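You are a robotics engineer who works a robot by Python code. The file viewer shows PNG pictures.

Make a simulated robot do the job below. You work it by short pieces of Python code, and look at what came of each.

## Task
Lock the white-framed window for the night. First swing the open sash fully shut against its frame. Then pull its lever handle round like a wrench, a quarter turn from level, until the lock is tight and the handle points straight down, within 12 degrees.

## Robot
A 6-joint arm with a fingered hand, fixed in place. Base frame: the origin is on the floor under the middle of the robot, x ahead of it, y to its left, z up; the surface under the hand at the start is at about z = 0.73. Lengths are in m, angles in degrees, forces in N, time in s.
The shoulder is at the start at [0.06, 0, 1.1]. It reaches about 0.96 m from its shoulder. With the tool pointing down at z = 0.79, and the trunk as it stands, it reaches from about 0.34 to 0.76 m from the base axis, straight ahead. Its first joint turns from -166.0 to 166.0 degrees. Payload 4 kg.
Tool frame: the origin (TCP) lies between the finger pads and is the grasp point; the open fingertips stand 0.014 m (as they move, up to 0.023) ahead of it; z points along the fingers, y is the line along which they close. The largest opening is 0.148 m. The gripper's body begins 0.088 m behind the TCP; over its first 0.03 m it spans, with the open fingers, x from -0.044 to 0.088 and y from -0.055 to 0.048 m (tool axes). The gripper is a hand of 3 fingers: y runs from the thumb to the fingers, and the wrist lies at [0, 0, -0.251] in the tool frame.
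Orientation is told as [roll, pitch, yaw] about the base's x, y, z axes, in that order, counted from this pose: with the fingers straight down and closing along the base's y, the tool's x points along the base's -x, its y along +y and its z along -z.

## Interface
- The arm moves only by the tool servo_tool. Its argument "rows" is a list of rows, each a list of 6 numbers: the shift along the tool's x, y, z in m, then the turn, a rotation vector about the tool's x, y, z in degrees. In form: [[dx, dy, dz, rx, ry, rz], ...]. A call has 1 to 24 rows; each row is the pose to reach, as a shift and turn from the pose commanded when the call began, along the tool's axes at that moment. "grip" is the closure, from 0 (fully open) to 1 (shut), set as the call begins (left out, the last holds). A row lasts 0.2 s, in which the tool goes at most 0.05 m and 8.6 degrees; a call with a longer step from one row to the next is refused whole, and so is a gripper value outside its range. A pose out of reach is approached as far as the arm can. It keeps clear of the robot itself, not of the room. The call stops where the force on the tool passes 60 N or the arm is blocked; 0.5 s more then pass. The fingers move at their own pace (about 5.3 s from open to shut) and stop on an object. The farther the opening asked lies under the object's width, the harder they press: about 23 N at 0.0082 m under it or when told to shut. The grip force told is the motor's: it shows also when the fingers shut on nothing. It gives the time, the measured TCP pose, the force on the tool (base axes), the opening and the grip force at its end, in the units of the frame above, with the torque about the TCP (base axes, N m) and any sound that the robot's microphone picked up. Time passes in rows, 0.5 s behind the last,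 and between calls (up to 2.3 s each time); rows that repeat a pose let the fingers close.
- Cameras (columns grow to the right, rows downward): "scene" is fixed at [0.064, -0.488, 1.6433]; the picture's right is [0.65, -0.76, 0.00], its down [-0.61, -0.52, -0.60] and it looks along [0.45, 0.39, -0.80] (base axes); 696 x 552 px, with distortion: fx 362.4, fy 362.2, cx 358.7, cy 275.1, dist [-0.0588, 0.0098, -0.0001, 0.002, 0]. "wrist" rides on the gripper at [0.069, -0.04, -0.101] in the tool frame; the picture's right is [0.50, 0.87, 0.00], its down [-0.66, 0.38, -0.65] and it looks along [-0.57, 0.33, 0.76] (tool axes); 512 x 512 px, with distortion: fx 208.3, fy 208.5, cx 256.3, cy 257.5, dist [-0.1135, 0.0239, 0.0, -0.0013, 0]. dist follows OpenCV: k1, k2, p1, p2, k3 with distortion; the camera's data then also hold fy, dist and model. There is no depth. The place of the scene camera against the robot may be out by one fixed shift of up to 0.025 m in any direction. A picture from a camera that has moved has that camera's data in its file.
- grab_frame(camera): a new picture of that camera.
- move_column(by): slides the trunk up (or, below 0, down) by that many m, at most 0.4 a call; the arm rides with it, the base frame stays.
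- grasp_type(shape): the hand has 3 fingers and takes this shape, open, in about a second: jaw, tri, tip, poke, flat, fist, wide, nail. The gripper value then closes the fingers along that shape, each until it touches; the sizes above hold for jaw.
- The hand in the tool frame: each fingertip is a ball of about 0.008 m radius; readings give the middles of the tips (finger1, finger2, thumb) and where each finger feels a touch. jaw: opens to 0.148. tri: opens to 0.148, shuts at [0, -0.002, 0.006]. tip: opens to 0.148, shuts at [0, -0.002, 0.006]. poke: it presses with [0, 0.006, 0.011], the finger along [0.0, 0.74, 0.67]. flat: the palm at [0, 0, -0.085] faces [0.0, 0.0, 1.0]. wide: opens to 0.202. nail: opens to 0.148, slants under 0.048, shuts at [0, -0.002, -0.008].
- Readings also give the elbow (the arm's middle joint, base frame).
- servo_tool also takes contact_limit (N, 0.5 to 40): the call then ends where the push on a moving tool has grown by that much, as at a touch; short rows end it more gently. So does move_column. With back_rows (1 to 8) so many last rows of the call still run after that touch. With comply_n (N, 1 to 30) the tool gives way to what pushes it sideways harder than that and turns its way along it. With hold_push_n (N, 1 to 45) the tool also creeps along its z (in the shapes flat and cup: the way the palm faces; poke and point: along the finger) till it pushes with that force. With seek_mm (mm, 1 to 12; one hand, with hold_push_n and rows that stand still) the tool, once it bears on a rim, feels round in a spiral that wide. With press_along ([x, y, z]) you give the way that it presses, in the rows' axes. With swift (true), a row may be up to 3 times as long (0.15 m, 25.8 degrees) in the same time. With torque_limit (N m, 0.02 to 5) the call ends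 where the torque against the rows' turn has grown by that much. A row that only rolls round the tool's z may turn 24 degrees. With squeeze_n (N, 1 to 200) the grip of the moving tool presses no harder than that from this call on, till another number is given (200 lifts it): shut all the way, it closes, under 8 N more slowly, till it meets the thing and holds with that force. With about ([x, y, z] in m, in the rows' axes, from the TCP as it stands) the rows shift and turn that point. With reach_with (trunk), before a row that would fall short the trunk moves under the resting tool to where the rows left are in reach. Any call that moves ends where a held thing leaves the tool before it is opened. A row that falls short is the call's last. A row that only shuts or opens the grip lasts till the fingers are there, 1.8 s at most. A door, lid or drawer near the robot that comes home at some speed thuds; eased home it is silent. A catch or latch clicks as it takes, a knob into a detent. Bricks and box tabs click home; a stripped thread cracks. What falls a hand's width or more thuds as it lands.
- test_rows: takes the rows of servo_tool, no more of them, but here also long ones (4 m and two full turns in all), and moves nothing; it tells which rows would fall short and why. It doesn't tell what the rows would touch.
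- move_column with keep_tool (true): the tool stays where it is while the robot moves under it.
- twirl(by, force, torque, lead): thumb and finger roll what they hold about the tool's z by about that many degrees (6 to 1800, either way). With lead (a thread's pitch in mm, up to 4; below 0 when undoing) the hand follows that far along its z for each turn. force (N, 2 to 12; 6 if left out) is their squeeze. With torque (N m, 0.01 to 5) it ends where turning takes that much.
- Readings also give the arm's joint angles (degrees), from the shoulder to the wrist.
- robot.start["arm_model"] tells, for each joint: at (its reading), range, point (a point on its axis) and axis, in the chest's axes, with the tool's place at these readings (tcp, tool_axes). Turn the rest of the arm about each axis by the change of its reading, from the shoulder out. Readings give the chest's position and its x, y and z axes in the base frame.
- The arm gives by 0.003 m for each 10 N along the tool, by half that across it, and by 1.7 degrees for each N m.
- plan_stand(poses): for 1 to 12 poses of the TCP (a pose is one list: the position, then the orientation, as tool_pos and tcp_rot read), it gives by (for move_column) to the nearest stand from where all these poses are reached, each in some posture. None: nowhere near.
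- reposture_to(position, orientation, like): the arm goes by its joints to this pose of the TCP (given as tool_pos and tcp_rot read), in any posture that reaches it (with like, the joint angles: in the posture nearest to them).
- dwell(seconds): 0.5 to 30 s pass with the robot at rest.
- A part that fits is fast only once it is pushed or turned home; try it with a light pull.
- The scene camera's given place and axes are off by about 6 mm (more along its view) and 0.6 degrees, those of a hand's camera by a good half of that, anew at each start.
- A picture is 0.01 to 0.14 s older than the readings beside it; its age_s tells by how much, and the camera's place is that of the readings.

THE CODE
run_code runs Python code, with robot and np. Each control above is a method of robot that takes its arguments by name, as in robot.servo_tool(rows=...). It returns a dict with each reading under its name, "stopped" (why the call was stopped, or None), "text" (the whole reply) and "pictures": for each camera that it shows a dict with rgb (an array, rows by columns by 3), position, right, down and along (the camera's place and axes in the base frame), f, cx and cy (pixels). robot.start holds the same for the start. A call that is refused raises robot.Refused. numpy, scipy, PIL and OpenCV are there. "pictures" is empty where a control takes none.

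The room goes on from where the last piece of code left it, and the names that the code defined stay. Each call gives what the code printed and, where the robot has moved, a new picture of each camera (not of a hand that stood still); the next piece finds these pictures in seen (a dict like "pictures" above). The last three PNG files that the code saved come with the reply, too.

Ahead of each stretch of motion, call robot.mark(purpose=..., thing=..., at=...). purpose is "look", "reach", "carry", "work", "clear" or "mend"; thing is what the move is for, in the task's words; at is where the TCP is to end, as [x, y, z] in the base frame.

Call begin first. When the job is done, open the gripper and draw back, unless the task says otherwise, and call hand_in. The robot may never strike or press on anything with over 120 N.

Request:
begin()

```text
The code runs in /workdir/runs/start0.
clock: 0.0
tool_pos: [0.373, -0.1821, 1.3229]
tcp_rot: [-0.1, -0.1, 0.0]
contact_force: [-0.2, 0.0, -0.4]
wrist_torque: [0.0, 0.0, 0.0]
gripper_width: 0.148
grasp_force: 0.0
shape: jaw
fingertips: [[0.0705, 0.0408, 0.0061], [-0.0713, 0.0405, 0.0058], [-0.0001, -0.082, 0.0058]]
joint angles: [30.3, 3.2, 0.0, 77.9, -42.3, 122.5, -162.6]
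elbow: [0.111, -0.031, 1.4896]
trunk travel left (down, up): [-0.531, 0.059]
chest position: [-0.0008, -0.0004, 1.0999]
chest axes: [[1.0, 0.0004, 0.0], [-0.0004, 1.0, -0.0001], [0.0, 0.0001, 1.0]]
at 0 s; pictures: scene, wrist
```

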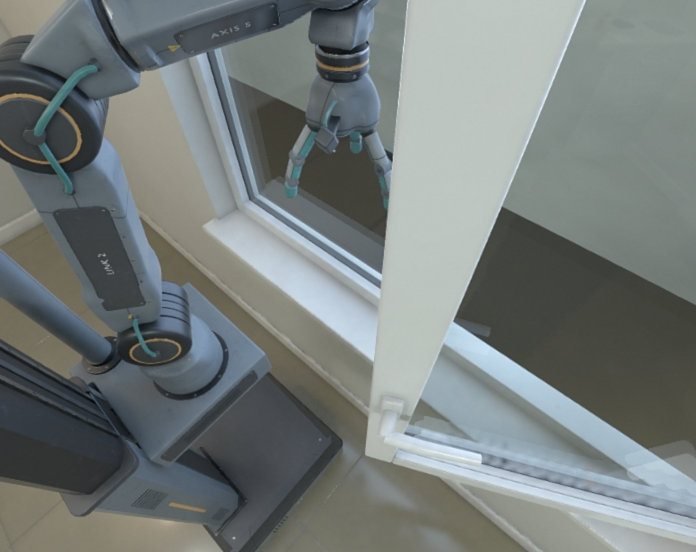

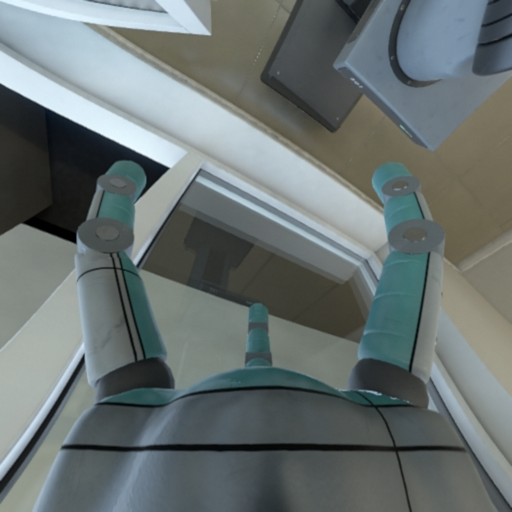

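```python
import cv2, json
from PIL import Image
s=robot.start
print({k:v for k,v in s.items() if k not in('pictures',)})
for n,p in s['pictures'].items():
    print(n,{k:v for k,v in p.items() if k!='rgb'})
sc=s['pictures']['scene']; wr=s['pictures']['wrist']
Image.fromarray(sc['rgb']).resize((1392,1104),Image.LANCZOS).save('scene0.png')
Image.fromarray(wr['rgb']).resize((1280,1280),Image.LANCZOS).save('wrist0.png')
Image.fromarray(sc['rgb']).crop((340,360,540,520)).resize((1200,960),Image.LANCZOS).save('scene0c.png')
```

```text
{'stopped': None, 'text': 'clock: 0.0\ntool_pos: [0.373, -0.1821, 1.3229]\ntcp_rot: [-0.1, -0.1, 0.0]\ncontact_force: [-0.2, 0.0, -0.4]\nwrist_torque: [0.0, 0.0, 0.0]\ngripper_width: 0.148\ngrasp_force: 0.0\nshape: jaw\nfingertips: [[0.0705, 0.0408, 0.0061], [-0.0713, 0.0405, 0.0058], [-0.0001, -0.082, 0.0058]]\njoint angles: [30.3, 3.2, 0.0, 77.9, -42.3, 122.5, -162.6]\nelbow: [0.111, -0.031, 1.4896]\ntrunk travel left (down, up): [-0.531, 0.059]\nchest position: [-0.0008, -0.0004, 1.0999]\nchest axes: [[1.0, 0.0004, 0.0], [-0.0004, 1.0, -0.0001], [0.0, 0.0001, 1.0]]', 'clock': 0.0, 'tool_pos': [0.373, -0.1821, 1.3229], 'tcp_rot': [-0.1, -0.1, 0.0], 'contact_force': [-0.2, 0.0, -0.4], 'wrist_torque': [0.0, 0.0, 0.0], 'gripper_width': 0.148, 'grasp_force': 0.0, 'shape': 'jaw', 'fingertips': [[0.0705, 0.0408, 0.0061], [-0.0713, 0.0405, 0.0058], [-0.0001, -0.082, 0.0058]], 'joint angles': [30.3, 3.2, 0.0, 77.9, -42.3, 122.5, -162.6], 'elbow': [0.111, -0.031, 1.4896], 'trunk travel left (down, up)': [-0.531, 0.059], 'chest position': [-0.0008, -0.0004, 1.0999], 'chest axes': [[1.0, 0.0004, 0.0], [-0.0004, 1.0, -0.0001], [0.0, 0.0001, 1.0]], 'arm_model': {'at': [30.32, 3.24, 0.0, 77.88, -42.28, 122.53, -162.63], 'range': [[-164.0, 164.0], [-84.0,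 118.0], [0.0, 0.0], [2.0, 147.0], [-164.0, 164.0], [-164.0, 164.0], [-172.0, 172.0]], 'point': [[0.06, -0.0001, -0.1655], [0.0601, -0.0001, 0.0005], [0.0658, -0.0035, 0.118], [0.1116, -0.0303, 0.3899], [0.1917, -0.0772, 0.4424], [0.3726, -0.183, 0.4752], [0.3727, -0.1829, 0.4052]], 'axis': [[0.0, 0.0001, -1.0], [0.5048, 0.8632, 0.0001], [0.0, 0.0, 0.0], [0.5048, 0.8632, 0.0001], [0.8529, -0.4988, 0.1543], [0.8276, 0.2582, -0.4984], [0.0019, 0.0008, -1.0]], 'slides': [False, False, False, False, False, False, False], 'tcp': [0.3731, -0.1827, 0.2245], 'tool_axes': [[-1.0, 0.0008, -0.0019], [0.0008, 1.0, 0.0008], [0.0019, 0.0008, -1.0]]}}
scene {'position': array([ 0.064 , -0.488 ,  1.6433]), 'right': array([ 0.6505, -0.7595,  0.    ]), 'down': array([-0.6083, -0.5211, -0.5987]), 'along': array([ 0.4547,  0.3895, -0.801 ]), 'f': 362.4, 'cx': 358.7, 'cy': 275.1, 'fy': 362.2, 'dist': array([-0.0588,  0.0098, -0.0001,  0.002 ,  0.    ]), 'model': 'radial', 'age_s': 0.037}
wrist {'position': array([ 0.3031, -0.2224,  1.4241]), 'right': array([-5.008e-01,  8.655e-01,  3.000e-04]), 'down': array([0.6543, 0.3784, 0.6546]), 'along': array([ 0.5666,  0.3281, -0.7559]), 'f': 208.3, 'cx': 256.3, 'cy': 257.5, 'fy': 208.5, 'dist': array([-0.1135,  0.0239,  0.    , -0.0013,  0.    ]), 'model': 'radial', 'age_s': 0.032}
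at 0 s; pictures: scene0.png, wrist0.png, scene0c.png
```

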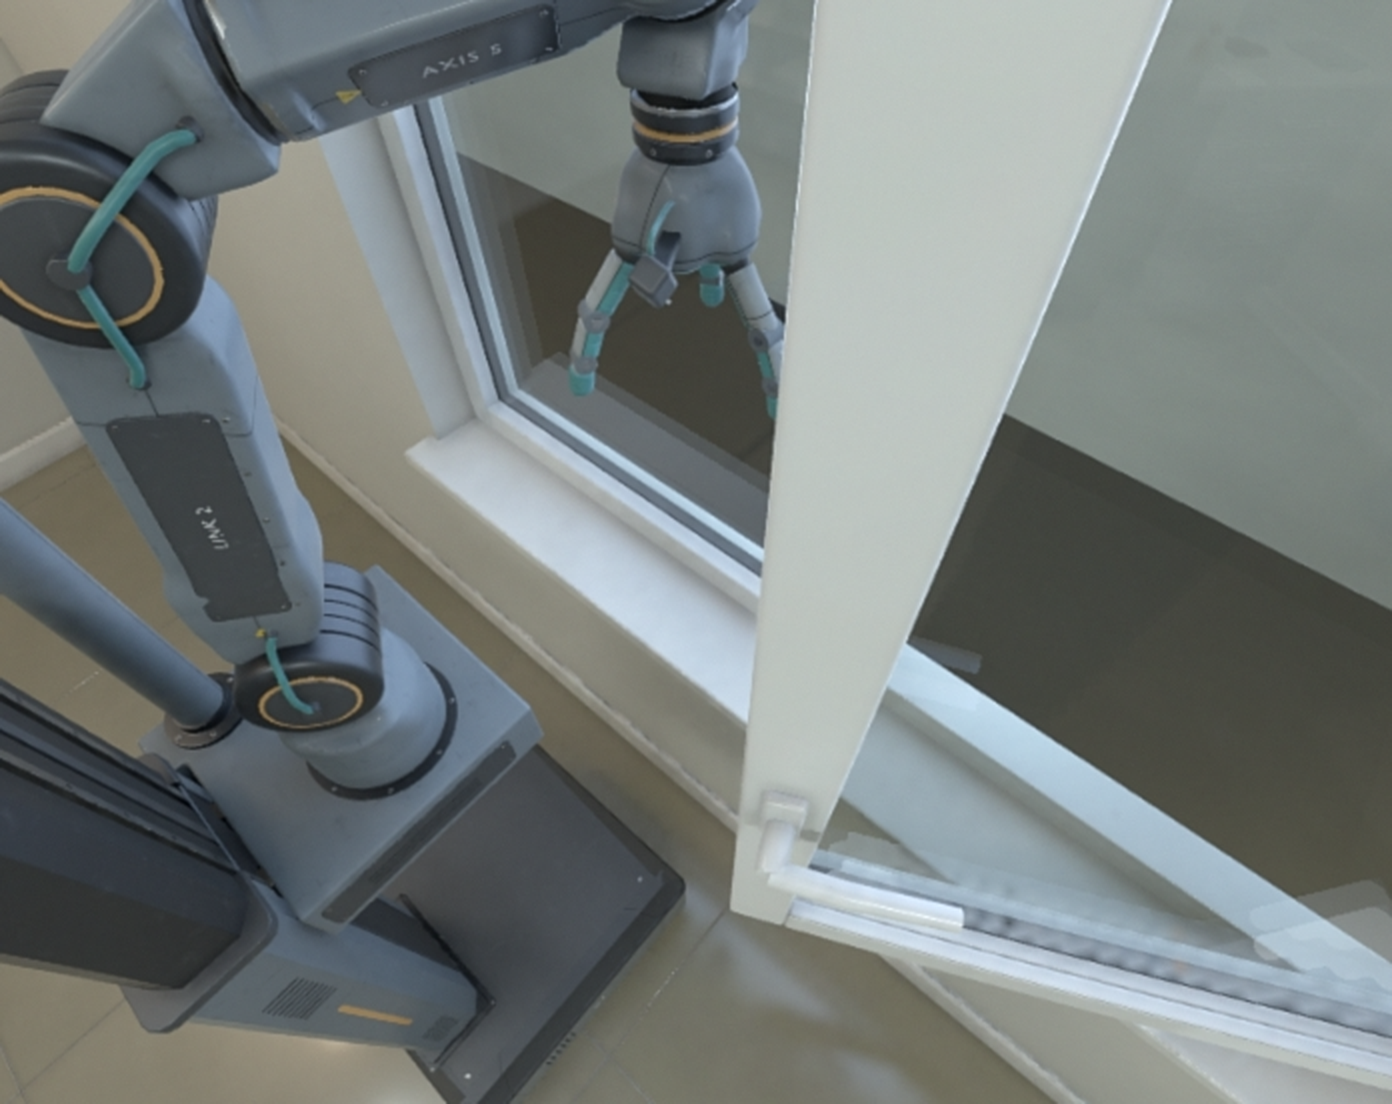

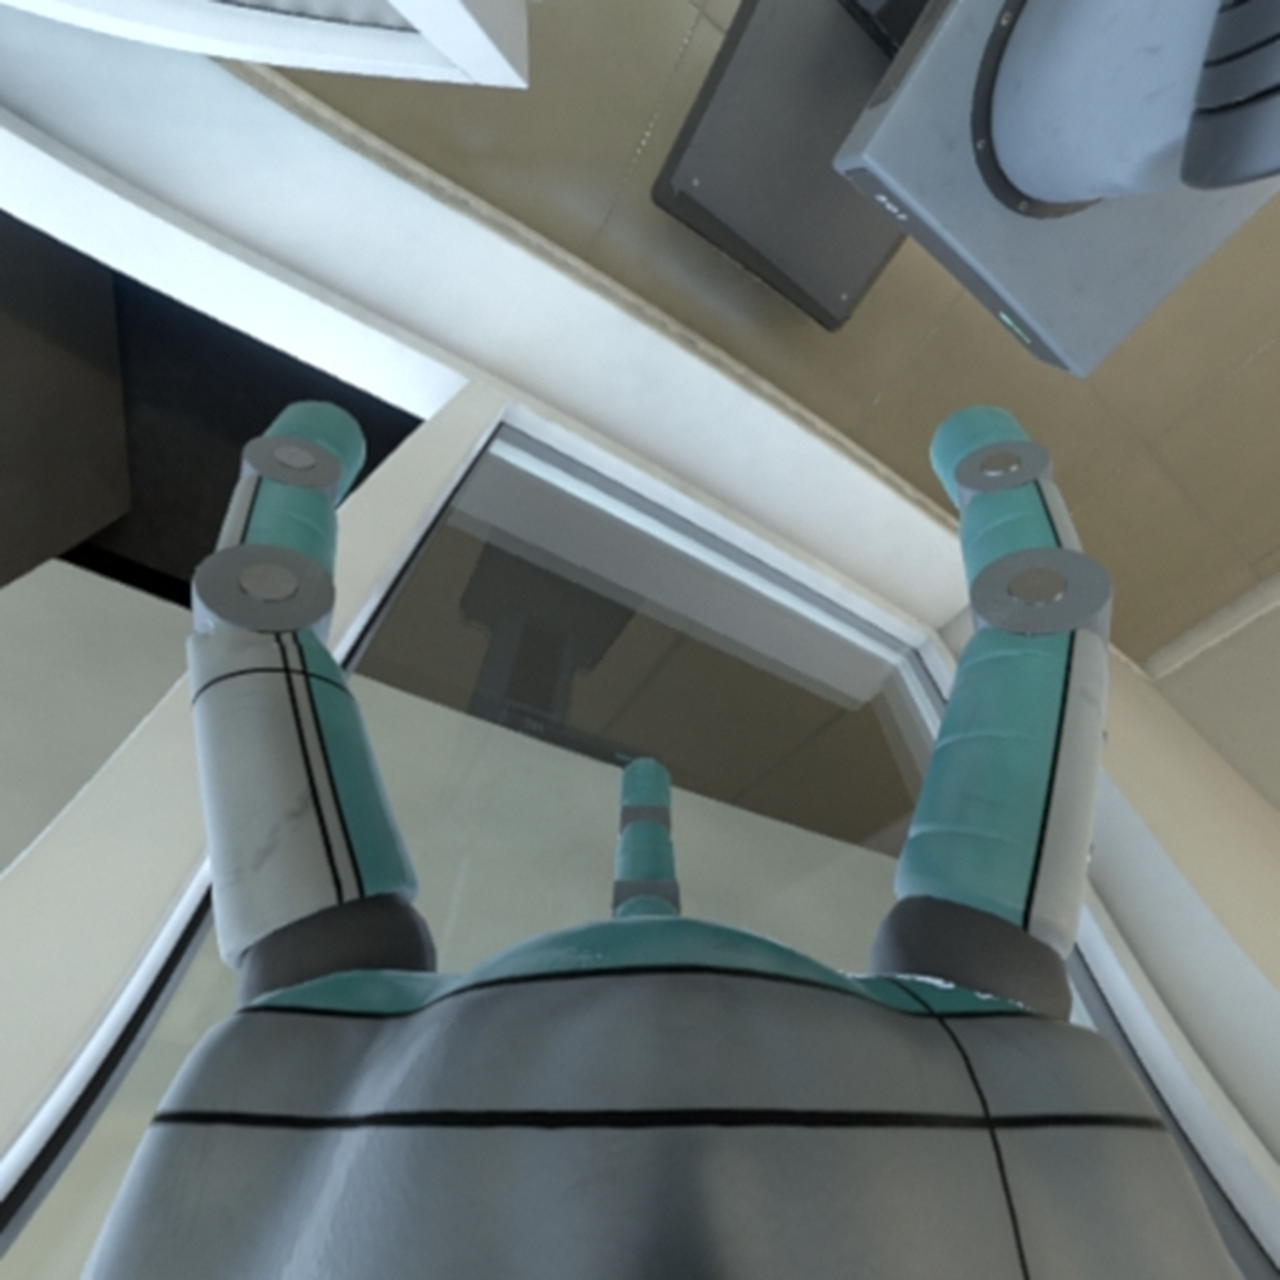

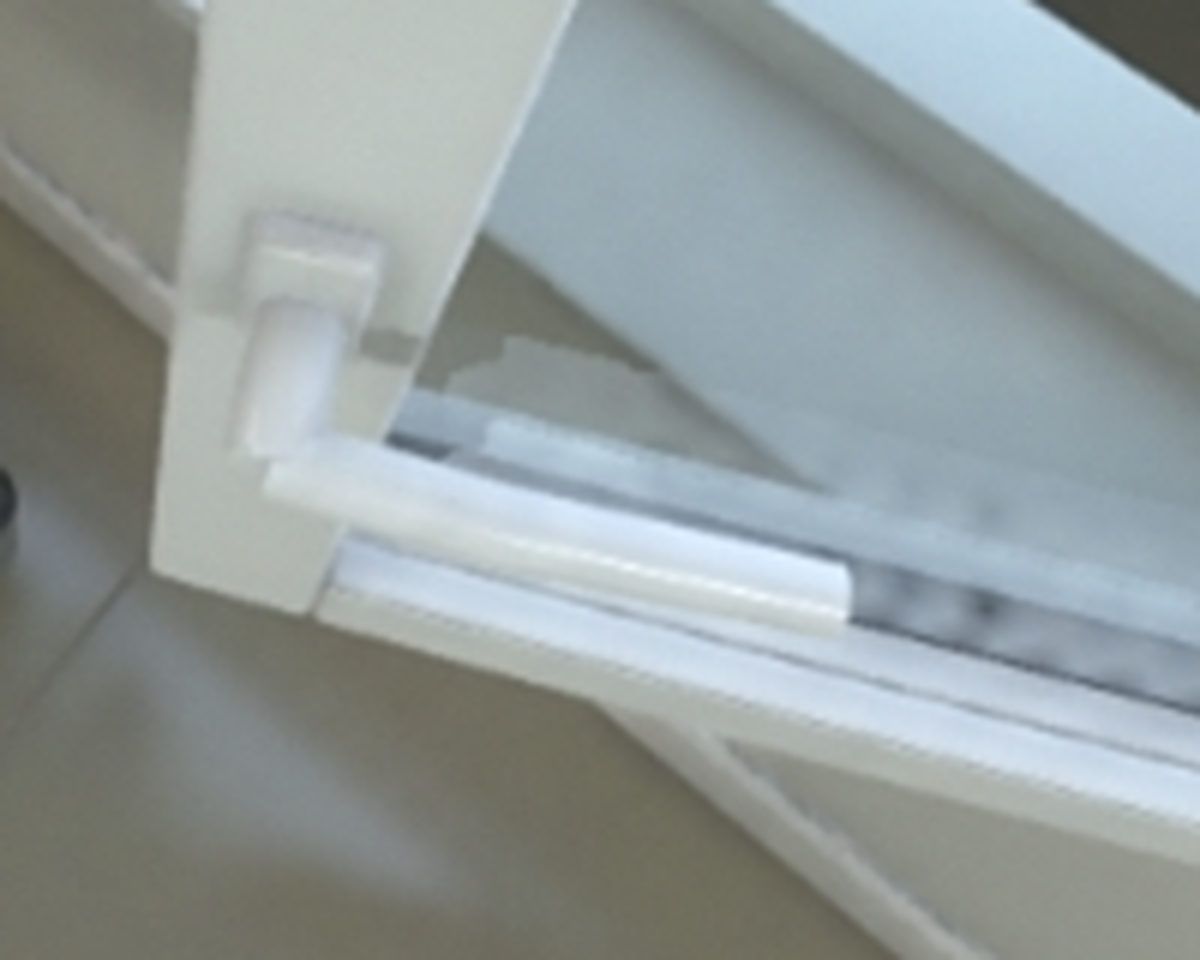

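```python
def ray(p,u,v):
    K=np.array([[p['f'],0,p['cx']],[0,p['fy'],p['cy']],[0,0,1.]])
    xy=cv2.undistortPointsIter(np.array([[[u,v]]],float),K,np.array(p['dist']),None,None,(3,100,1e-9))[0,0]
    d=xy[0]*np.array(p['right'])+xy[1]*np.array(p['down'])+np.array(p['along'])
    return np.array(p['position']),d/np.linalg.norm(d)
def proj(p,X):
    X=np.atleast_2d(np.array(X,float))-p['position']
    c=np.stack([X@p['right'],X@p['down'],X@p['along']],1)
    K=np.array([[p['f'],0,p['cx']],[0,p['fy'],p['cy']],[0,0,1.]])
    return cv2.projectPoints(c,np.zeros(3),np.zeros(3),K,np.array(p['dist']))[0][:,0]
def tri(*rs):
    A=np.zeros((3,3));b=np.zeros(3)
    for o,d in rs:
        M=np.eye(3)-np.outer(d,d);A+=M;b+=M@o
    X=np.linalg.solve(A,b)
    return X,[np.linalg.norm(np.cross(X-o,d)) for o,d in rs]
def hit(p,u,v,ax,val):
    o,d=ray(p,u,v);return o+d*(val-o[ax])/d[ax]
def crop(p,box,k,name,gain=None):
    im=Image.fromarray(p['rgb']).crop(box).resize(((box[2]-box[0])*k,(box[3]-box[1])*k),Image.BICUBIC)
    a=np.array(im).astype(float)
    if gain:
        lo,hi=gain;a=np.clip((a-lo)/(hi-lo)*255,0,255)
    a=np.ascontiguousarray(a.astype(np.uint8))
    for x in range((box[0]+19)//20*20,box[2],20):
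        X=int((x-box[0]+.5)*k);cv2.line(a,(X,0),(X,10),(255,0,0),1);cv2.putText(a,str(x),(X-12,24),0,.45,(255,0,0),1)
    for y in range((box[1]+19)//20*20,box[3],20):
        Y=int((y-box[1]+.5)*k);cv2.line(a,(0,Y),(10,Y),(255,0,0),1);cv2.putText(a,str(y),(12,Y+4),0,.45,(255,0,0),1)
    Image.fromarray(a).save(name)
np.set_printoptions(precision=4,suppress=True)
print('sash corner',tri(ray(sc,365.3,454.5),ray(wr,210.5,34.7)))
print('pane corner',tri(ray(sc,248.5,200.5),ray(wr,366.7,258.3)))
print('base corner',tri(ray(sc,342,441),ray(wr,261,77)))
for z in (0.8,0.85,0.9):
    print(z,'sill edge sc',[hit(sc,u,v,2,z) for u,v in[(202.5,227),(373,361),(570,512)]])
    print(z,'sill edge wr',[hit(wr,u,v,2,z) for u,v in[(85,23),(240,118),(382,215)]])
    print(z,'sash bottom',[hit(sc,u,v,2,z) for u,v in[(365.3,454.5),(391,462),(440,477),(695,545)]])
crop(wr,(60,0,260,80),6,'a.png')
crop(sc,(190,150,400,380),5,'b.png')
crop(sc,(440,330,696,552),5,'c.png')
```

```text
sash corner (array([ 0.2324, -0.3919,  0.6079]), [np.float64(0.020577868385591915), np.float64(0.02057786838559202)])
pane corner (array([0.5535, 0.456 , 0.7793]), [np.float64(0.00709094966944252), np.float64(0.007090949669442699)])
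base corner (array([ 0.251 , -0.2337,  0.1808]), [np.float64(0.007647847931345421), np.float64(0.0076478479313454185)])
0.8 sill edge sc [array([0.3591, 0.4389, 0.8   ]), array([ 0.364 , -0.2775,  0.8   ]), array([ 0.3669, -0.7847,  0.8   ])]
0.8 sill edge wr [array([ 0.3777, -0.603 ,  0.8   ]), array([ 0.3781, -0.2272,  0.8   ]), array([0.379 , 0.3322, 0.8   ])]
0.8 sash bottom [array([ 0.187 , -0.4007,  0.8   ]), array([ 0.211 , -0.4517,  0.8   ]), array([ 0.2539, -0.5472,  0.8   ]), array([ 0.4685, -1.001 ,  0.8   ])]
0.85 sill edge sc [array([0.3416, 0.384 , 0.85  ]), array([ 0.3462, -0.29  ,  0.85  ]), array([ 0.3489, -0.7671,  0.85  ])]
0.85 sill edge wr [array([ 0.3717, -0.5725,  0.85  ]), array([ 0.3721, -0.2268,  0.85  ]), array([0.3729, 0.2878, 0.85  ])]
0.85 sash bottom [array([ 0.1797, -0.4059,  0.85  ]), array([ 0.2023, -0.4538,  0.85  ]), array([ 0.2427, -0.5437,  0.85  ]), array([ 0.4445, -0.9706,  0.85  ])]
0.9 sill edge sc [array([0.3241, 0.329 , 0.9   ]), array([ 0.3284, -0.3024,  0.9   ]), array([ 0.331 , -0.7496,  0.9   ])]
0.9 sill edge wr [array([ 0.3657, -0.542 ,  0.9   ]), array([ 0.3661, -0.2265,  0.9   ]), array([0.3668, 0.2434, 0.9   ])]
0.9 sash bottom [array([ 0.1724, -0.4111,  0.9   ]), array([ 0.1936, -0.456 ,  0.9   ]), array([ 0.2314, -0.5402,  0.9   ]), array([ 0.4205, -0.9402,  0.9   ])]
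at 0 s; pictures: a.png, b.png, c.png
```

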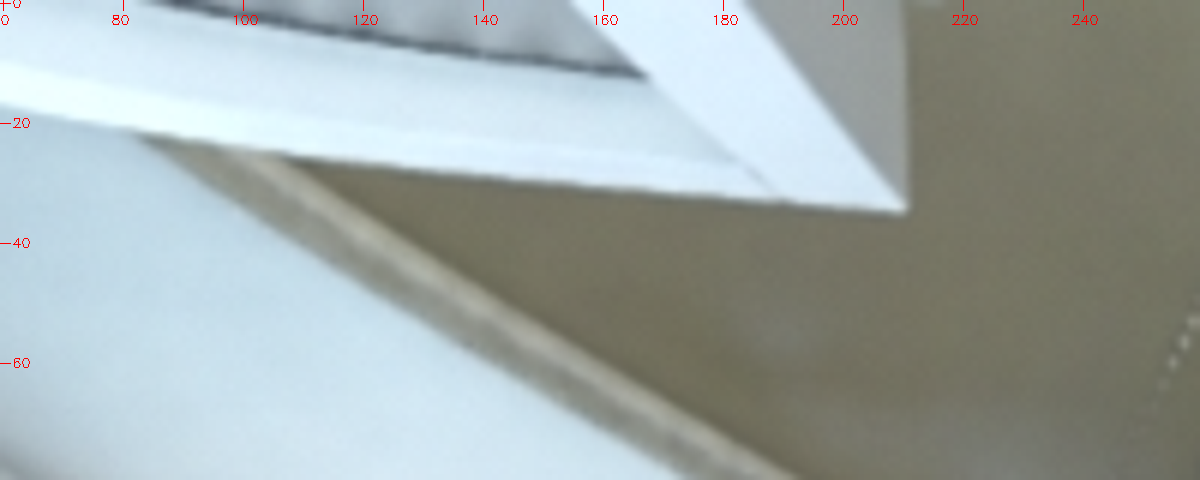

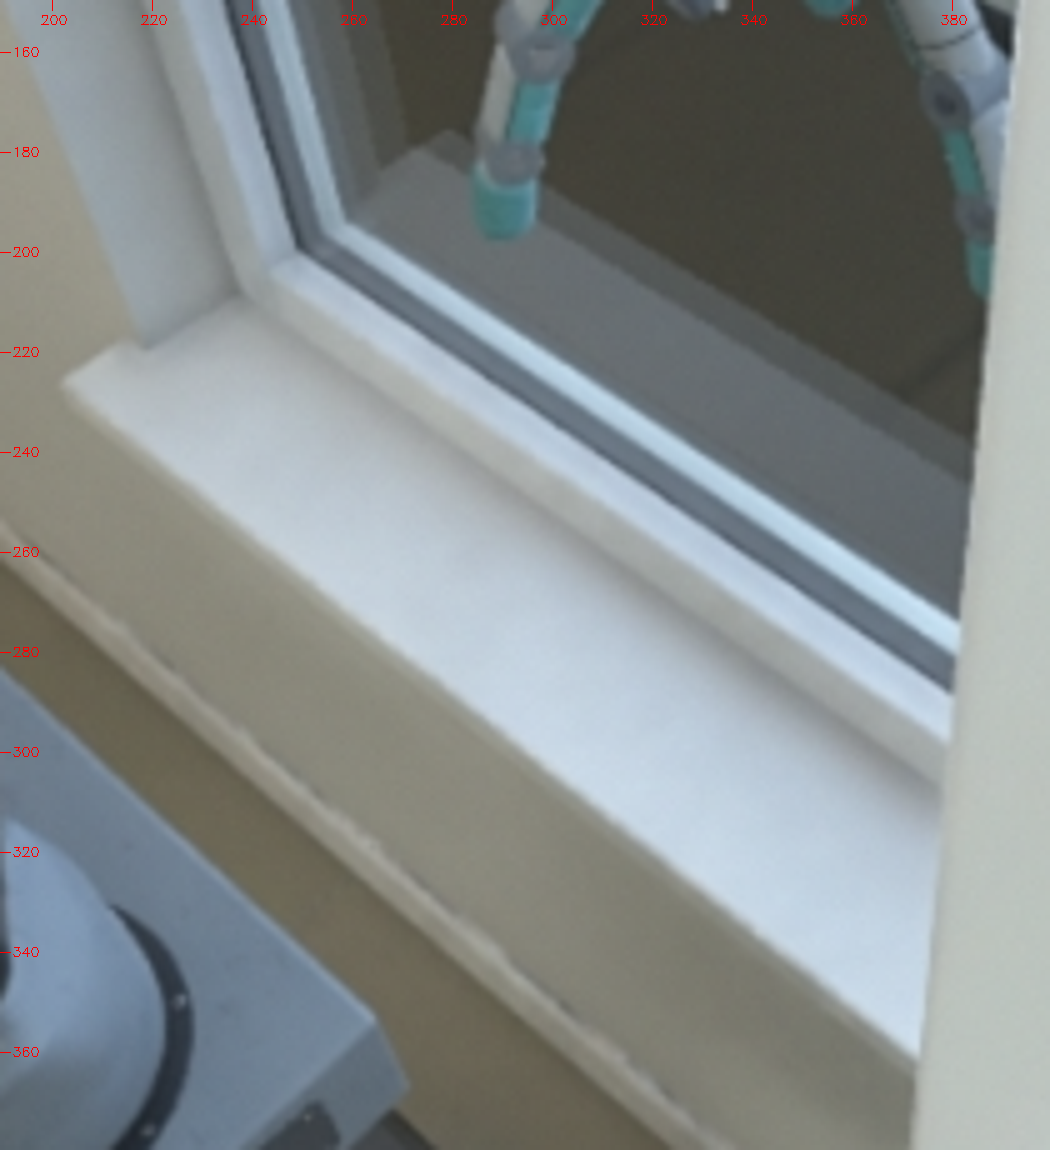

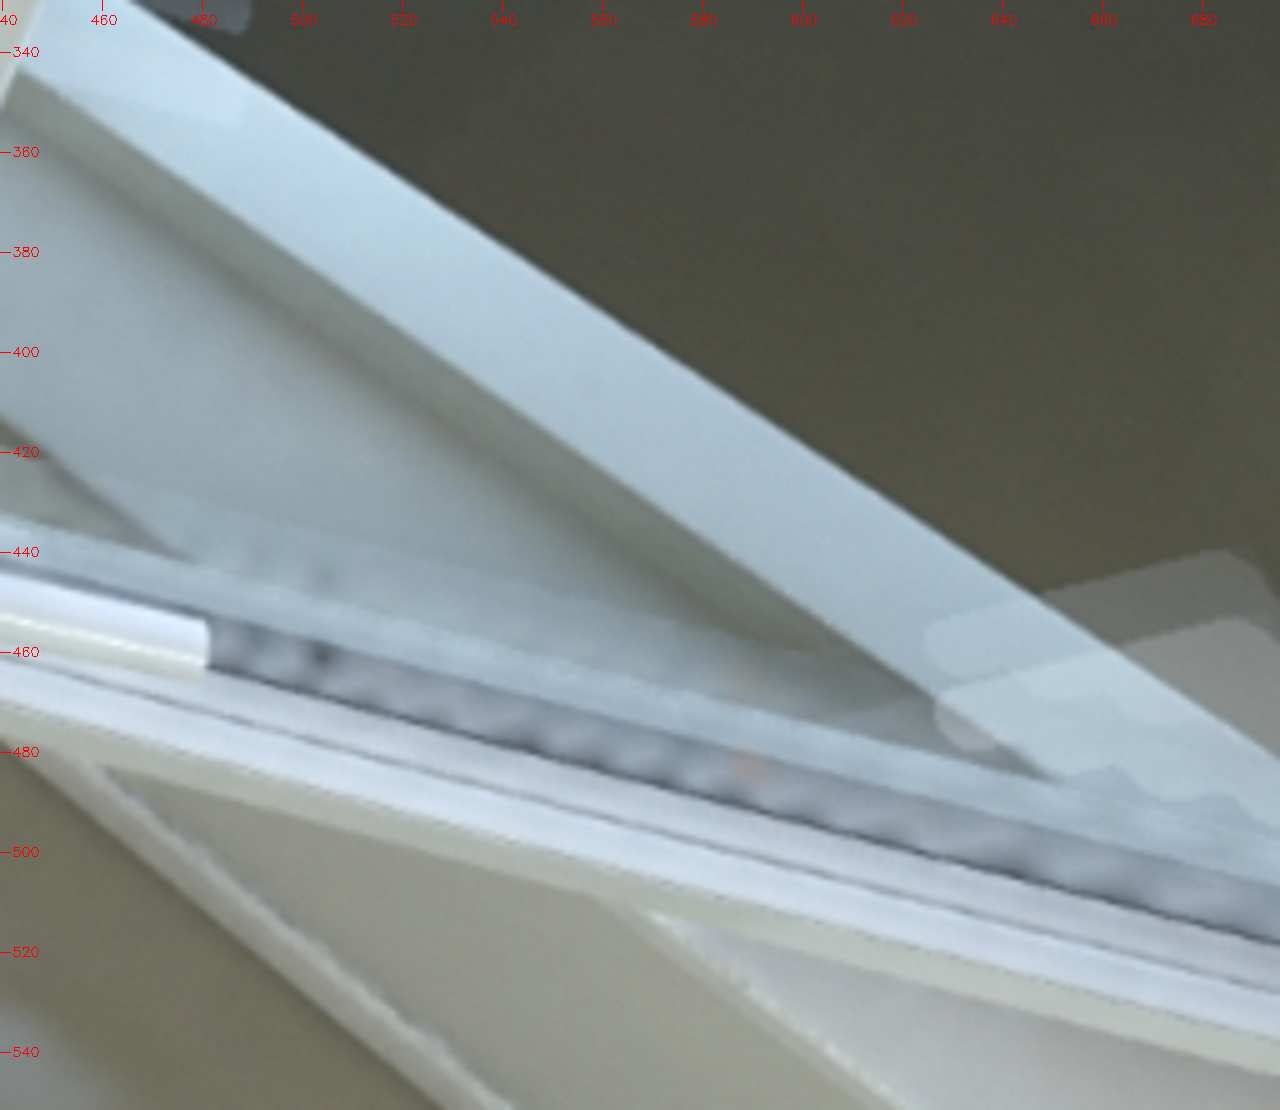

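```python
print('frame foot',[hit(sc,u,v,2,.73) for u,v in[(237,208),(377,306),(442,352),(590,457)]])
print('reveal',hit(sc,218,219,2,.73))
xf=0.52
for xf in (0.52,0.53,0.54):
  print('frame top inner edge',xf,[hit(sc,u,v,0,xf) for u,v in[(243.5,203),(378,297),(443,343),(648,485)]])
  print(' wr',[hit(wr,u,v,0,xf) for u,v in[(187,152),(0,50),(204,163),(75,270),(0,350),(133,259)]])
for z in (0.74,0.76,0.78):
    P=np.array([hit(sc,u,v,2,z) for u,v in[(365,454.7),(391,462),(440,477),(558,508.5),(695,544.5)]])
    Q=np.array([hit(wr,u,v,2,z) for u,v in[(210.3,34.7),(189,33),(140,29),(107,25),(82,21.5),(60,17)]])
    print(z,P,Q,np.degrees(np.arctan2(*(P[-1]-P[0])[:2]*[1,-1])),np.degrees(np.arctan2(*(Q[-1]-Q[0])[:2]*[1,-1])),hit(wr,210.3,0,2,z))
# fingertips in the scene
R0=np.array([[-1,0,0],[0,1,0],[0,0,-1.]]).T
for t in s['fingertips']:
    X=np.array(s['tool_pos'])+R0@t;print(X,proj(sc,X),proj(wr,X))
print('stile edges')
for u,v in[(365,454.7),(373,361),(388,200),(408,0),(391,462),(453,322),(503,207),(586,0)]:
    o,d=ray(sc,u,v);print(u,v,np.degrees(np.arctan2(d[1],d[0])))
crop(sc,(260,0,420,220),5,'a.png')
crop(sc,(360,380,500,480),9,'b.png',(120,240))
```

```text
frame foot [array([0.5249, 0.4993, 0.73  ]), array([ 0.5309, -0.1593,  0.73  ]), array([ 0.5311, -0.3867,  0.73  ]), array([ 0.5298, -0.8018,  0.73  ])]
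reveal [0.444  0.5062 0.73  ]
frame top inner edge 0.52 [array([0.52  , 0.4267, 0.7998]), array([ 0.52  , -0.168 ,  0.7997]), array([ 0.52  , -0.3823,  0.7965]), array([ 0.52  , -0.8968,  0.7974])]
 wr [array([ 0.52  , -0.3164,  0.8193]), array([ 0.52  , -0.7587,  0.8071]), array([ 0.52  , -0.2626,  0.8341]), array([ 0.52  , -0.3156,  1.2811]), array([ 0.52  , -0.317 ,  1.3671]), array([ 0.52  , -0.272 ,  1.2388])]
frame top inner edge 0.53 [array([0.53  , 0.4468, 0.7813]), array([ 0.53  , -0.161 ,  0.7812]), array([ 0.53  , -0.3799,  0.7779]), array([ 0.53  , -0.9058,  0.7789])]
 wr [array([ 0.53  , -0.3207,  0.7914]), array([ 0.53  , -0.7834,  0.7786]), array([ 0.53  , -0.2644,  0.8069]), array([ 0.53  , -0.3199,  1.2745]), array([ 0.53  , -0.3213,  1.3645]), array([ 0.53  , -0.2743,  1.2303])]
frame top inner edge 0.54 [array([0.54  , 0.4668, 0.7628]), array([ 0.54  , -0.154 ,  0.7627]), array([ 0.54  , -0.3776,  0.7593]), array([ 0.54  , -0.9148,  0.7604])]
 wr [array([ 0.54  , -0.325 ,  0.7635]), array([ 0.54  , -0.8081,  0.7502]), array([ 0.54  , -0.2663,  0.7797]), array([ 0.54  , -0.3242,  1.2679]), array([ 0.54  , -0.3257,  1.3619]), array([ 0.54  , -0.2766,  1.2217])]
0.74 [[ 0.195  -0.3943  0.74  ]
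 [ 0.2215 -0.4491  0.74  ]
 [ 0.2674 -0.5514  0.74  ]
 [ 0.3782 -0.7827  0.74  ]
 [ 0.4982 -1.0373  0.74  ]] [[ 0.2585 -0.3745  0.74  ]
 [ 0.2804 -0.4206  0.74  ]
 [ 0.3302 -0.5258  0.74  ]
 [ 0.362  -0.5951  0.74  ]
 [ 0.3859 -0.6454  0.74  ]
 [ 0.4049 -0.687   0.74  ]] 25.247021224906515 25.11072361350799 [ 0.2064 -0.3959  0.74  ]
0.76 [[ 0.1921 -0.3964  0.76  ]
 [ 0.218  -0.45    0.76  ]
 [ 0.2629 -0.55    0.76  ]
 [ 0.3712 -0.7762  0.76  ]
 [ 0.4886 -1.0252  0.76  ]] [[ 0.2598 -0.3701  0.76  ]
 [ 0.281  -0.4148  0.76  ]
 [ 0.3294 -0.517   0.76  ]
 [ 0.3603 -0.5842  0.76  ]
 [ 0.3835 -0.633   0.76  ]
 [ 0.4019 -0.6734  0.76  ]] 25.24702122490652 25.110723613507993 [ 0.2092 -0.3908  0.76  ]
0.78 [[ 0.1892 -0.3984  0.78  ]
 [ 0.2145 -0.4508  0.78  ]
 [ 0.2584 -0.5486  0.78  ]
 [ 0.3643 -0.7697  0.78  ]
 [ 0.479  -1.013   0.78  ]] [[ 0.2611 -0.3656  0.78  ]
 [ 0.2817 -0.409   0.78  ]
 [ 0.3286 -0.5081  0.78  ]
 [ 0.3586 -0.5733  0.78  ]
 [ 0.381  -0.6206  0.78  ]
 [ 0.399  -0.6599  0.78  ]] 25.247021224906522 25.110723613507997 [ 0.212  -0.3857  0.78  ]
[ 0.3025 -0.1413  1.3168] [[281.7209 182.3466]] [[384.829  184.4815]]
[ 0.4443 -0.1416  1.3171] [[348.8886 138.4362]] [[255.3831 315.856 ]]
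[ 0.3731 -0.2641  1.3171] [[381.6588 194.3013]] [[125.2199 183.8187]]
stile edges
365 454.7 35.58219001754715
373 361 35.05878542824679
388 200 34.544793905951956
408 0 34.10940530489513
391 462 13.874282295627836
453 322 12.755913359317399
503 207 12.437709461394025
586 0 12.62670680442284
at 0 s; pictures: a.png, b.png
```

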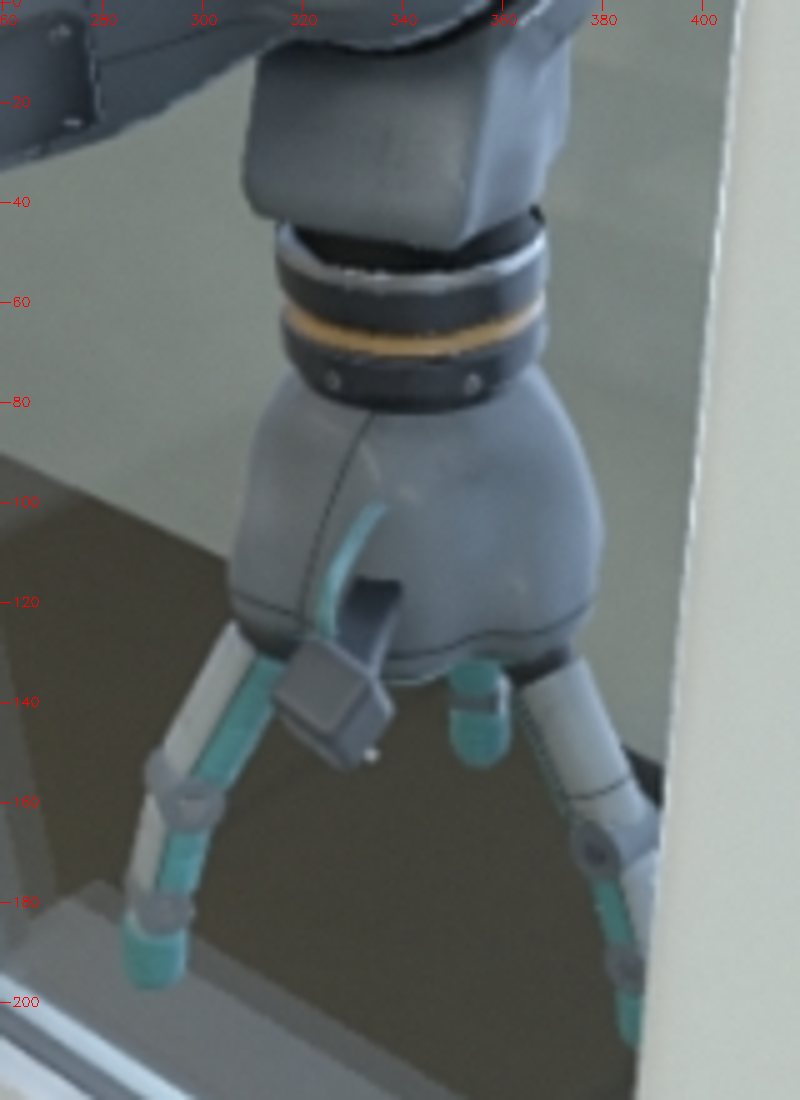

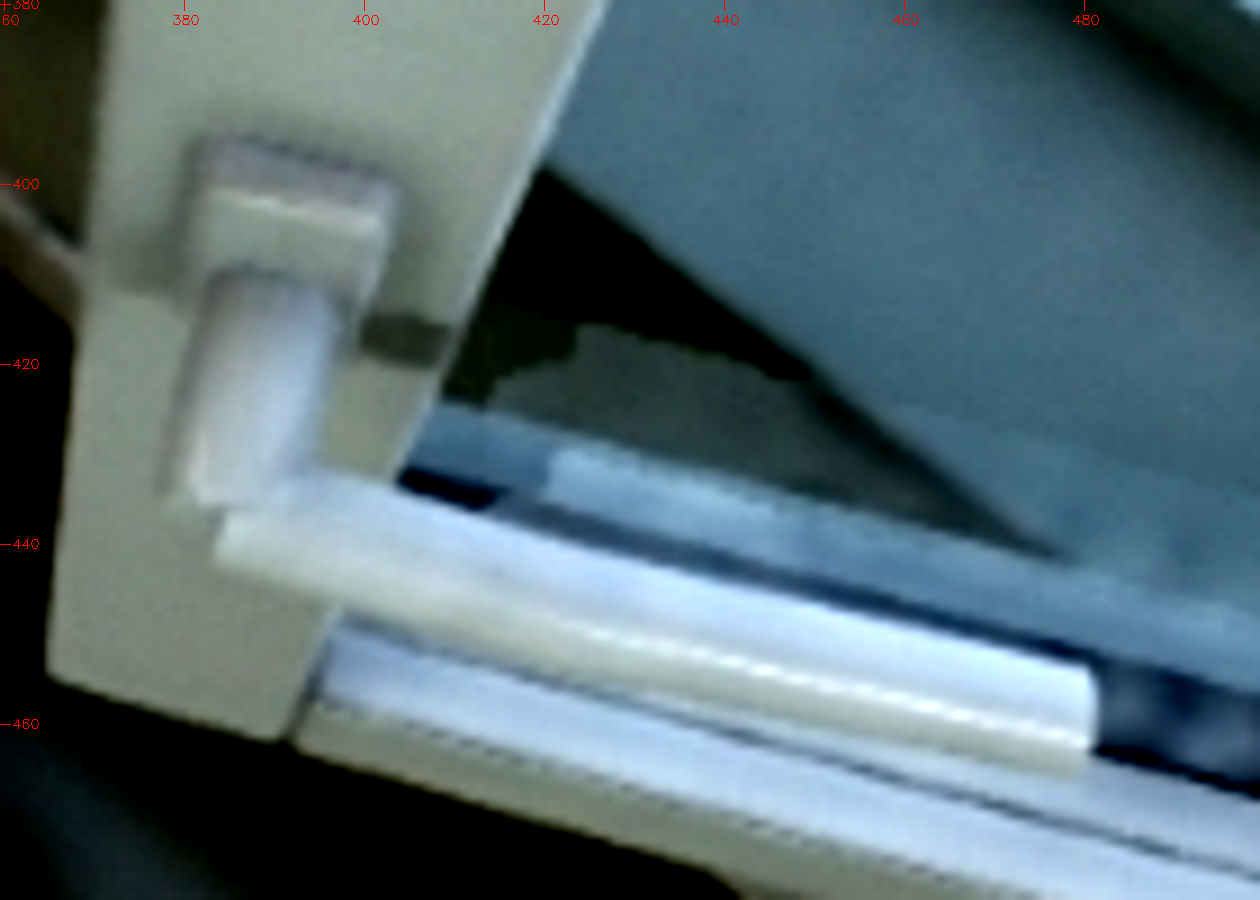

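```python
from scipy.spatial.transform import Rotation as Rot, Slerp
from scipy.optimize import least_squares
from scipy.ndimage import map_coordinates, gaussian_filter
def adj(p,dt,dr):
    R=Rot.from_rotvec(dr).as_matrix();q=dict(p)
    q['position']=np.array(p['position'])+dt
    for k in('right','down','along'):q[k]=R@p[k]
    return q
def snap(p,pts,n=6,w=2.5):
    g=gaussian_filter(p['rgb'].astype(float),(0.6,0.6,0));out=[]
    pts=np.array(pts,float)
    for a,b in zip(pts[:-1],pts[1:]):
        t=(b-a)/np.linalg.norm(b-a);nn=np.array([-t[1],t[0]])
        o,da=ray(p,*a);_,db=ray(p,*b)
        for f in np.linspace(.06,.94,n):
            c=proj(p,o+da*(1-f)+db*f)[0];ss=np.arange(-w,w+.01,.1)
            pr=np.zeros((len(ss),3))
            for k in(-2,-1,0,1,2):
                P=c+k*t+ss[:,None]*nn
                pr+=np.stack([map_coordinates(g[...,i],[P[:,1],P[:,0]],order=3,mode='nearest') for i in range(3)],1)
            d=np.linalg.norm(np.gradient(pr,axis=0),axis=1);out.append(c+ss[d.argmax()]*nn)
    return np.array(out)
E=[('s','sill',snap(sc,[(205,228),(371,359.5)])),('s','sill',snap(sc,[(570,512),(617,550)],2)),
   ('w','sill',snap(wr,[(85,23),(240,118),(378,213)],4)),
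   ('s','ftop',snap(sc,[(445,344),(645,483)])),('s','fout',snap(sc,[(466,330),(694,481)])),
   ('w','fout',snap(wr,[(2,85),(168,166)])),
   ('s','sb',snap(sc,[(367,455.3),(438,476.5)],4)),('s','sb',snap(sc,[(465,483.5),(555,507.7)],3)),('s','sb',snap(sc,[(580,514),(693,544)],3)),
   ('w','sbo',snap(wr,[(208,34.5),(110,25.5)])),
   ('s','se',snap(sc,[(365.3,450),(368,420)],2)),('s','se',snap(sc,[(382,270),(387,215)],3)),('s','se',snap(sc,[(394,140),(407.5,3)],4)),
   ('s','si',snap(sc,[(457,312),(501,210),(585,2)],4)),
   ('w','seo',snap(wr,[(208,32),(184.5,2)],4)),('w','sbe',snap(wr,[(210.3,32),(210.3,3)],3)),
   ('w','mul',snap(wr,[(168,170),(140,198)],3)),('w','mul',snap(wr,[(72,273),(2,348)],4))]
Z=np.array([0,0,1.])
def model(x):
    yaw,zs,xs,xf,zt,xo,ang,cx,cy,zb,th,sw,ym=x[12:25]
    w=np.array([-np.sin(yaw),np.cos(yaw),0]);u=np.array([np.sin(ang),-np.cos(ang),0]);n=np.array([np.cos(ang),np.sin(ang),0]);C=np.array([cx,cy,zb])
    return dict(sill=([xs,-.3,zs],w),ftop=([xf,-.3,zt],w),fout=([xo,-.3,zt],w),foot=([xf,-.3,zs],w),sb=(C,u),sbo=(C+n*th,u),se=(C,Z),si=(C+u*sw,Z),seo=(C+n*th,Z),sbe=(C,n),mul=([xf,ym,1],Z))
E.append(('s','foot',np.array([(237,208),(377,306),(442,352)])))
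Rt0=Rot.from_euler('xyz',s['tcp_rot'],degrees=True).as_matrix()@R0
tipsW=np.array(s['tool_pos'])+np.array(s['fingertips'])@Rt0.T
def res(x):
    c={'s':adj(sc,x[:3],x[3:6]),'w':adj(wr,x[6:9],x[9:12])};M=model(x);r=[]
    for cam,l,P in E:
        a,d=M[l];p=c[cam];nn=np.cross(np.array(a)-p['position'],d);nn/=np.linalg.norm(nn)
        r+=[ray(p,*q)[1]@nn*p['f']/.6 for q in P]
    r+=list(((proj(c['s'],tipsW)-[(290.2,191.3),(355.1,147.3),(390,202.5)])/[[1],[1],[1.5]]).ravel())
    r+=list(np.array(tri(ray(c['s'],248.5,200.3),ray(c['w'],366.7,258.3))[1])/.004)
    r+=list(np.array(tri(ray(c['s'],319.5,439.3),ray(c['w'],277.8,72.5))[1])/.004)
    r+=list(x[:3]/.013)+list(x[3:6]/.008)+list(x[6:9]/.003)+list(x[9:12]/.005)+[(x[13]-.73)/.004,x[12]/.02]
    return np.array(r)
x0=np.r_[np.zeros(12),0,.73,.387,.53,.78,.59,.44,.195,-.39,.76,.06,.059,-.32]
f=least_squares(res,x0,x_scale=.01);X=f.x
print(X[:12],'\n',dict(zip('yaw,zs,xs,xf,zt,xo,ang,cx,cy,zb,th,sw,ym'.split(','),X[12:].round(4))),f.cost,len(f.fun))
print(np.sqrt(np.diag(np.linalg.inv(f.jac.T@f.jac))))
scA=adj(sc,X[:3],X[3:6]);M=model(X);C,u=M['sb'];n=M['sbe'][1]
def onplane(p,uv,P,n):
    o,d=ray(p,*uv);return o+d*((P-o)@n)/(d@n)
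def loc(P):return np.array([(P-C)@u,(P-C)@n,P[2]])
print('rose top back',loc(onplane(scA,(382,394.5),C,n)),loc(onplane(scA,(404,399.5),C,n)))
for z in(1.04,1.06,1.08,1.10):
    print(z,[loc(hit(scA,*q,2,z)) for q in[(385,437),(481,459.5),(430,447.5),(390,415)]])

am=s['arm_model'];AX=np.array(am['axis']);PT=np.array(am['point']);Q0=np.array(am['at']);RG=np.array(am['range'])
def fk(q,chest=np.array(s['chest position'])):
    R=np.eye(3);t=np.zeros(3);pts=[]
    for i in range(7):
        pts.append(R@PT[i]+t+chest)
        if i==2:continue
        Ri=Rot.from_rotvec(AX[i]/np.linalg.norm(AX[i])*np.radians(q[i]-Q0[i])).as_matrix()
        t=t+R@(PT[i]-Ri@PT[i]);R=R@Ri
    return R@am['tcp']+t+chest,R@np.array(am['tool_axes']).T,np.array(pts)
ID=[0,1,3,4,5,6]
def ik(P,R,q0,chest=np.array(s['chest position'])):
    def r(v):
        q=np.zeros(7);q[ID]=v;p,Rr,_=fk(q,chest)
        return np.r_[(p-P)*3,Rot.from_matrix(Rr@R.T).as_rotvec()]
    f=least_squares(r,np.array(q0)[ID],method='lm');q=np.zeros(7);q[ID]=f.x;return q,np.linalg.norm(f.fun)
print('pole',hit(scA,100,360,2,.93),'chest corners',hit(scA,270,366,2,.93),hit(scA,188,283,2,.93),hit(scA,157,462,2,.93))
```

```text
[-0.0059  0.0135  0.0113 -0.0033 -0.0047 -0.0033  0.0014 -0.0002  0.0012
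 -0.0007 -0.0033  0.0006] 
 {'yaw': np.float64(0.0019), 'zs': np.float64(0.73), 'xs': np.float64(0.3911), 'xf': np.float64(0.5359), 'zt': np.float64(0.7802), 'xo': np.float64(0.6083), 'ang': np.float64(0.4385), 'cx': np.float64(0.1794), 'cy': np.float64(-0.3927), 'zb': np.float64(0.8418), 'th': np.float64(0.0979), 'sw': np.float64(0.0552), 'ym': np.float64(-0.324)} 4.622957899763469 108
[0.0036 0.0035 0.0036 0.0021 0.0035 0.0043 0.0025 0.0028 0.0026 0.0024
 0.0032 0.0041 0.0043 0.0039 0.0028 0.0034 0.0047 0.0038 0.0048 0.0031
 0.0025 0.0166 0.0041 0.0015 0.0031]
rose top back [ 0.0139 -0.      1.2314] [ 0.04   -0.      1.2343]
1.04 [array([ 0.0304, -0.0008,  1.04  ]), array([0.1826, 0.0049, 1.04  ]), array([0.1027, 0.0022, 1.04  ]), array([0.0306, 0.0353, 1.04  ])]
1.06 [array([ 0.0301, -0.0055,  1.06  ]), array([0.1774, 0.    , 1.06  ]), array([ 0.1001, -0.0026,  1.06  ]), array([0.0304, 0.0294, 1.06  ])]
1.08 [array([ 0.0299, -0.0102,  1.08  ]), array([ 0.1722, -0.0048,  1.08  ]), array([ 0.0974, -0.0074,  1.08  ]), array([0.0301, 0.0236, 1.08  ])]
1.1 [array([ 0.0296, -0.0149,  1.1   ]), array([ 0.167 , -0.0097,  1.1   ]), array([ 0.0948, -0.0121,  1.1   ]), array([0.0299, 0.0177, 1.1   ])]
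pole [-0.07    0.1533  0.93  ] chest corners [ 0.1691 -0.1389  0.93  ] [0.179 0.181 0.93 ] [-0.0963 -0.122   0.93  ]
at 0 s; pictures: none, as the robot has not moved
```

```python
H=np.array([.52,-1.09,0]);Wd=.777;ang0=.4385;zh=1.16
def frame(a):return np.array([np.sin(a),-np.cos(a),0]),np.array([np.cos(a),np.sin(a),0])
def gpose(a,turn,opt=1,back=0,tilt=0,yaw=0,r=.075):
    u,n=frame(a);hub=H-u*(Wd-.03)-n*.04+Z*zh
    T=Rot.from_rotvec(n*np.radians(turn)).as_matrix()
    R=np.stack([-u*opt,Z*opt,n],1)
    R=T@Rot.from_rotvec(-u*np.radians(tilt)).as_matrix()@Rot.from_rotvec(Z*np.radians(yaw)).as_matrix()@R
    return hub+T@u*r-R[:,2]*back,R
rng=np.random.default_rng(0)
wrap=lambda q:(q+180)%360-180
for opt in(1,-1):
  for tilt in (0,15):
    sols=[]
    for k in range(25):
        q0=np.array([100,40,0,80,*rng.uniform(-170,170,3)]);q,e=ik(*gpose(ang0,0,opt,tilt=tilt),q0);q=wrap(q)
        if e<1e-4 and not any(np.abs(q-x).max()<1 for x in sols) and q[3]>0:sols.append(q)
    print('opt',opt,'tilt',tilt,len(sols))
    for q in sols:
        print(' pre',ik(*gpose(ang0,0,opt,.07,tilt),q));print(' g',q.round())
        for a in np.linspace(ang0,0,8):q,e=ik(*gpose(a,0,opt,tilt=tilt),q)
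        print(' shut',q.round(),round(e,4))
        for t in np.linspace(0,92,8):q,e=ik(*gpose(0,t,opt,tilt=tilt),q)
        print(' turned',q.round(),round(e,4))
```

```text
opt 1 tilt 0 2
 pre (array([103.3706,  56.5477,   0.    ,  63.5429, -21.1629, 179.9946,
       143.7805]), np.float64(0.05544663649474269))
 g [ 98.  53.   0.  73.  -0. 159. 160.]
 shut [ 68.  34.   0. 113.  81.  94. 182.] 0.0
 turned [ 63.  39.   0. 129.  84. 102. 252.] 0.0
 pre (array([ 103.3706,   56.5477,    0.    ,   63.5429,  -21.1633, -180.0049,
        143.7801]), np.float64(0.055446636495911625))
 g [  98.   53.    0.   73.  -41. -159.  119.]
 shut [ 68.  34.   0. 113. -43. -94.  58.] 0.0
 turned [  63.   39.    0.  129.  -32. -102.  135.] 0.0
opt 1 tilt 15 2
 pre (array([102.6429,  53.3292,   0.    ,  54.8334, -16.8779, 167.3177,
       161.4994]), np.float64(8.973303770614961e-16))
 g [ 98.  47.   0.  71.   5. 142. 177.]
 shut [ 67.  28.   0. 110.  76.  75. 203.] 0.0
 turned [ 66.  43.   0. 116.  65. 106. 259.] 0.0
 pre (array([ 102.6468,   53.3248,    0.    ,   54.8434,  -41.9286, -167.3251,
        136.4455]), np.float64(8.634997844745478e-16))
 g [  98.   47.    0.   71.  -65. -142.  107.]
 shut [ 67.  28.   0. 110. -62. -75.  65.] 0.0
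 turned [  66.   43.    0.  116.  -48. -106.  146.] 0.0
opt -1 tilt 0 2
 pre (array([ 103.3643,   56.5507,    0.    ,   63.5137,  -21.1436, -180.005 ,
        -36.1886]), np.float64(0.05553690342654847))
 g [  98.   53.    0.   73.  -41. -159.  -61.]
 shut [  68.   34.    0.  113.  -43.  -94. -121.] 0.0
 turned [  63.   39.    0.  129.  -32. -102.  -45.] 0.0
 pre (array([103.3643,  56.5507,   0.    ,  63.5138, -21.1433, 179.9947,
       -36.1883]), np.float64(0.05553690342607336))
 g [ 98.  53.   0.  73.  -0. 159. -20.]
 shut [ 68.  34.   0. 113.  81.  94.   2.] 0.0
 turned [ 63.  39.   0. 129.  84. 102.  72.] 0.0
opt -1 tilt 15 2
 pre (array([102.6348,  53.3399,   0.    ,  54.7911, -16.9029, 167.364 ,
       -18.5096]), np.float64(8.045831308904027e-16))
 g [ 98.  47.   0.  71.   5. 142.  -3.]
 shut [ 67.  28.   0. 110.  76.  75.  23.] 0.0
 turned [ 66.  43.   0. 116.  65. 106.  79.] 0.0
 pre (array([ 102.6386,   53.3354,    0.    ,   54.8012,  -41.8642, -167.3714,
        -43.474 ]), np.float64(6.881782150553484e-16))
 g [  98.   47.    0.   71.  -65. -142.  -73.]
 shut [  67.   28.    0.  110.  -62.  -75. -115.] 0.0
 turned [  66.   43.    0.  116.  -48. -106.  -34.] 0.0
at 0 s; pictures: none, as the robot has not moved
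```

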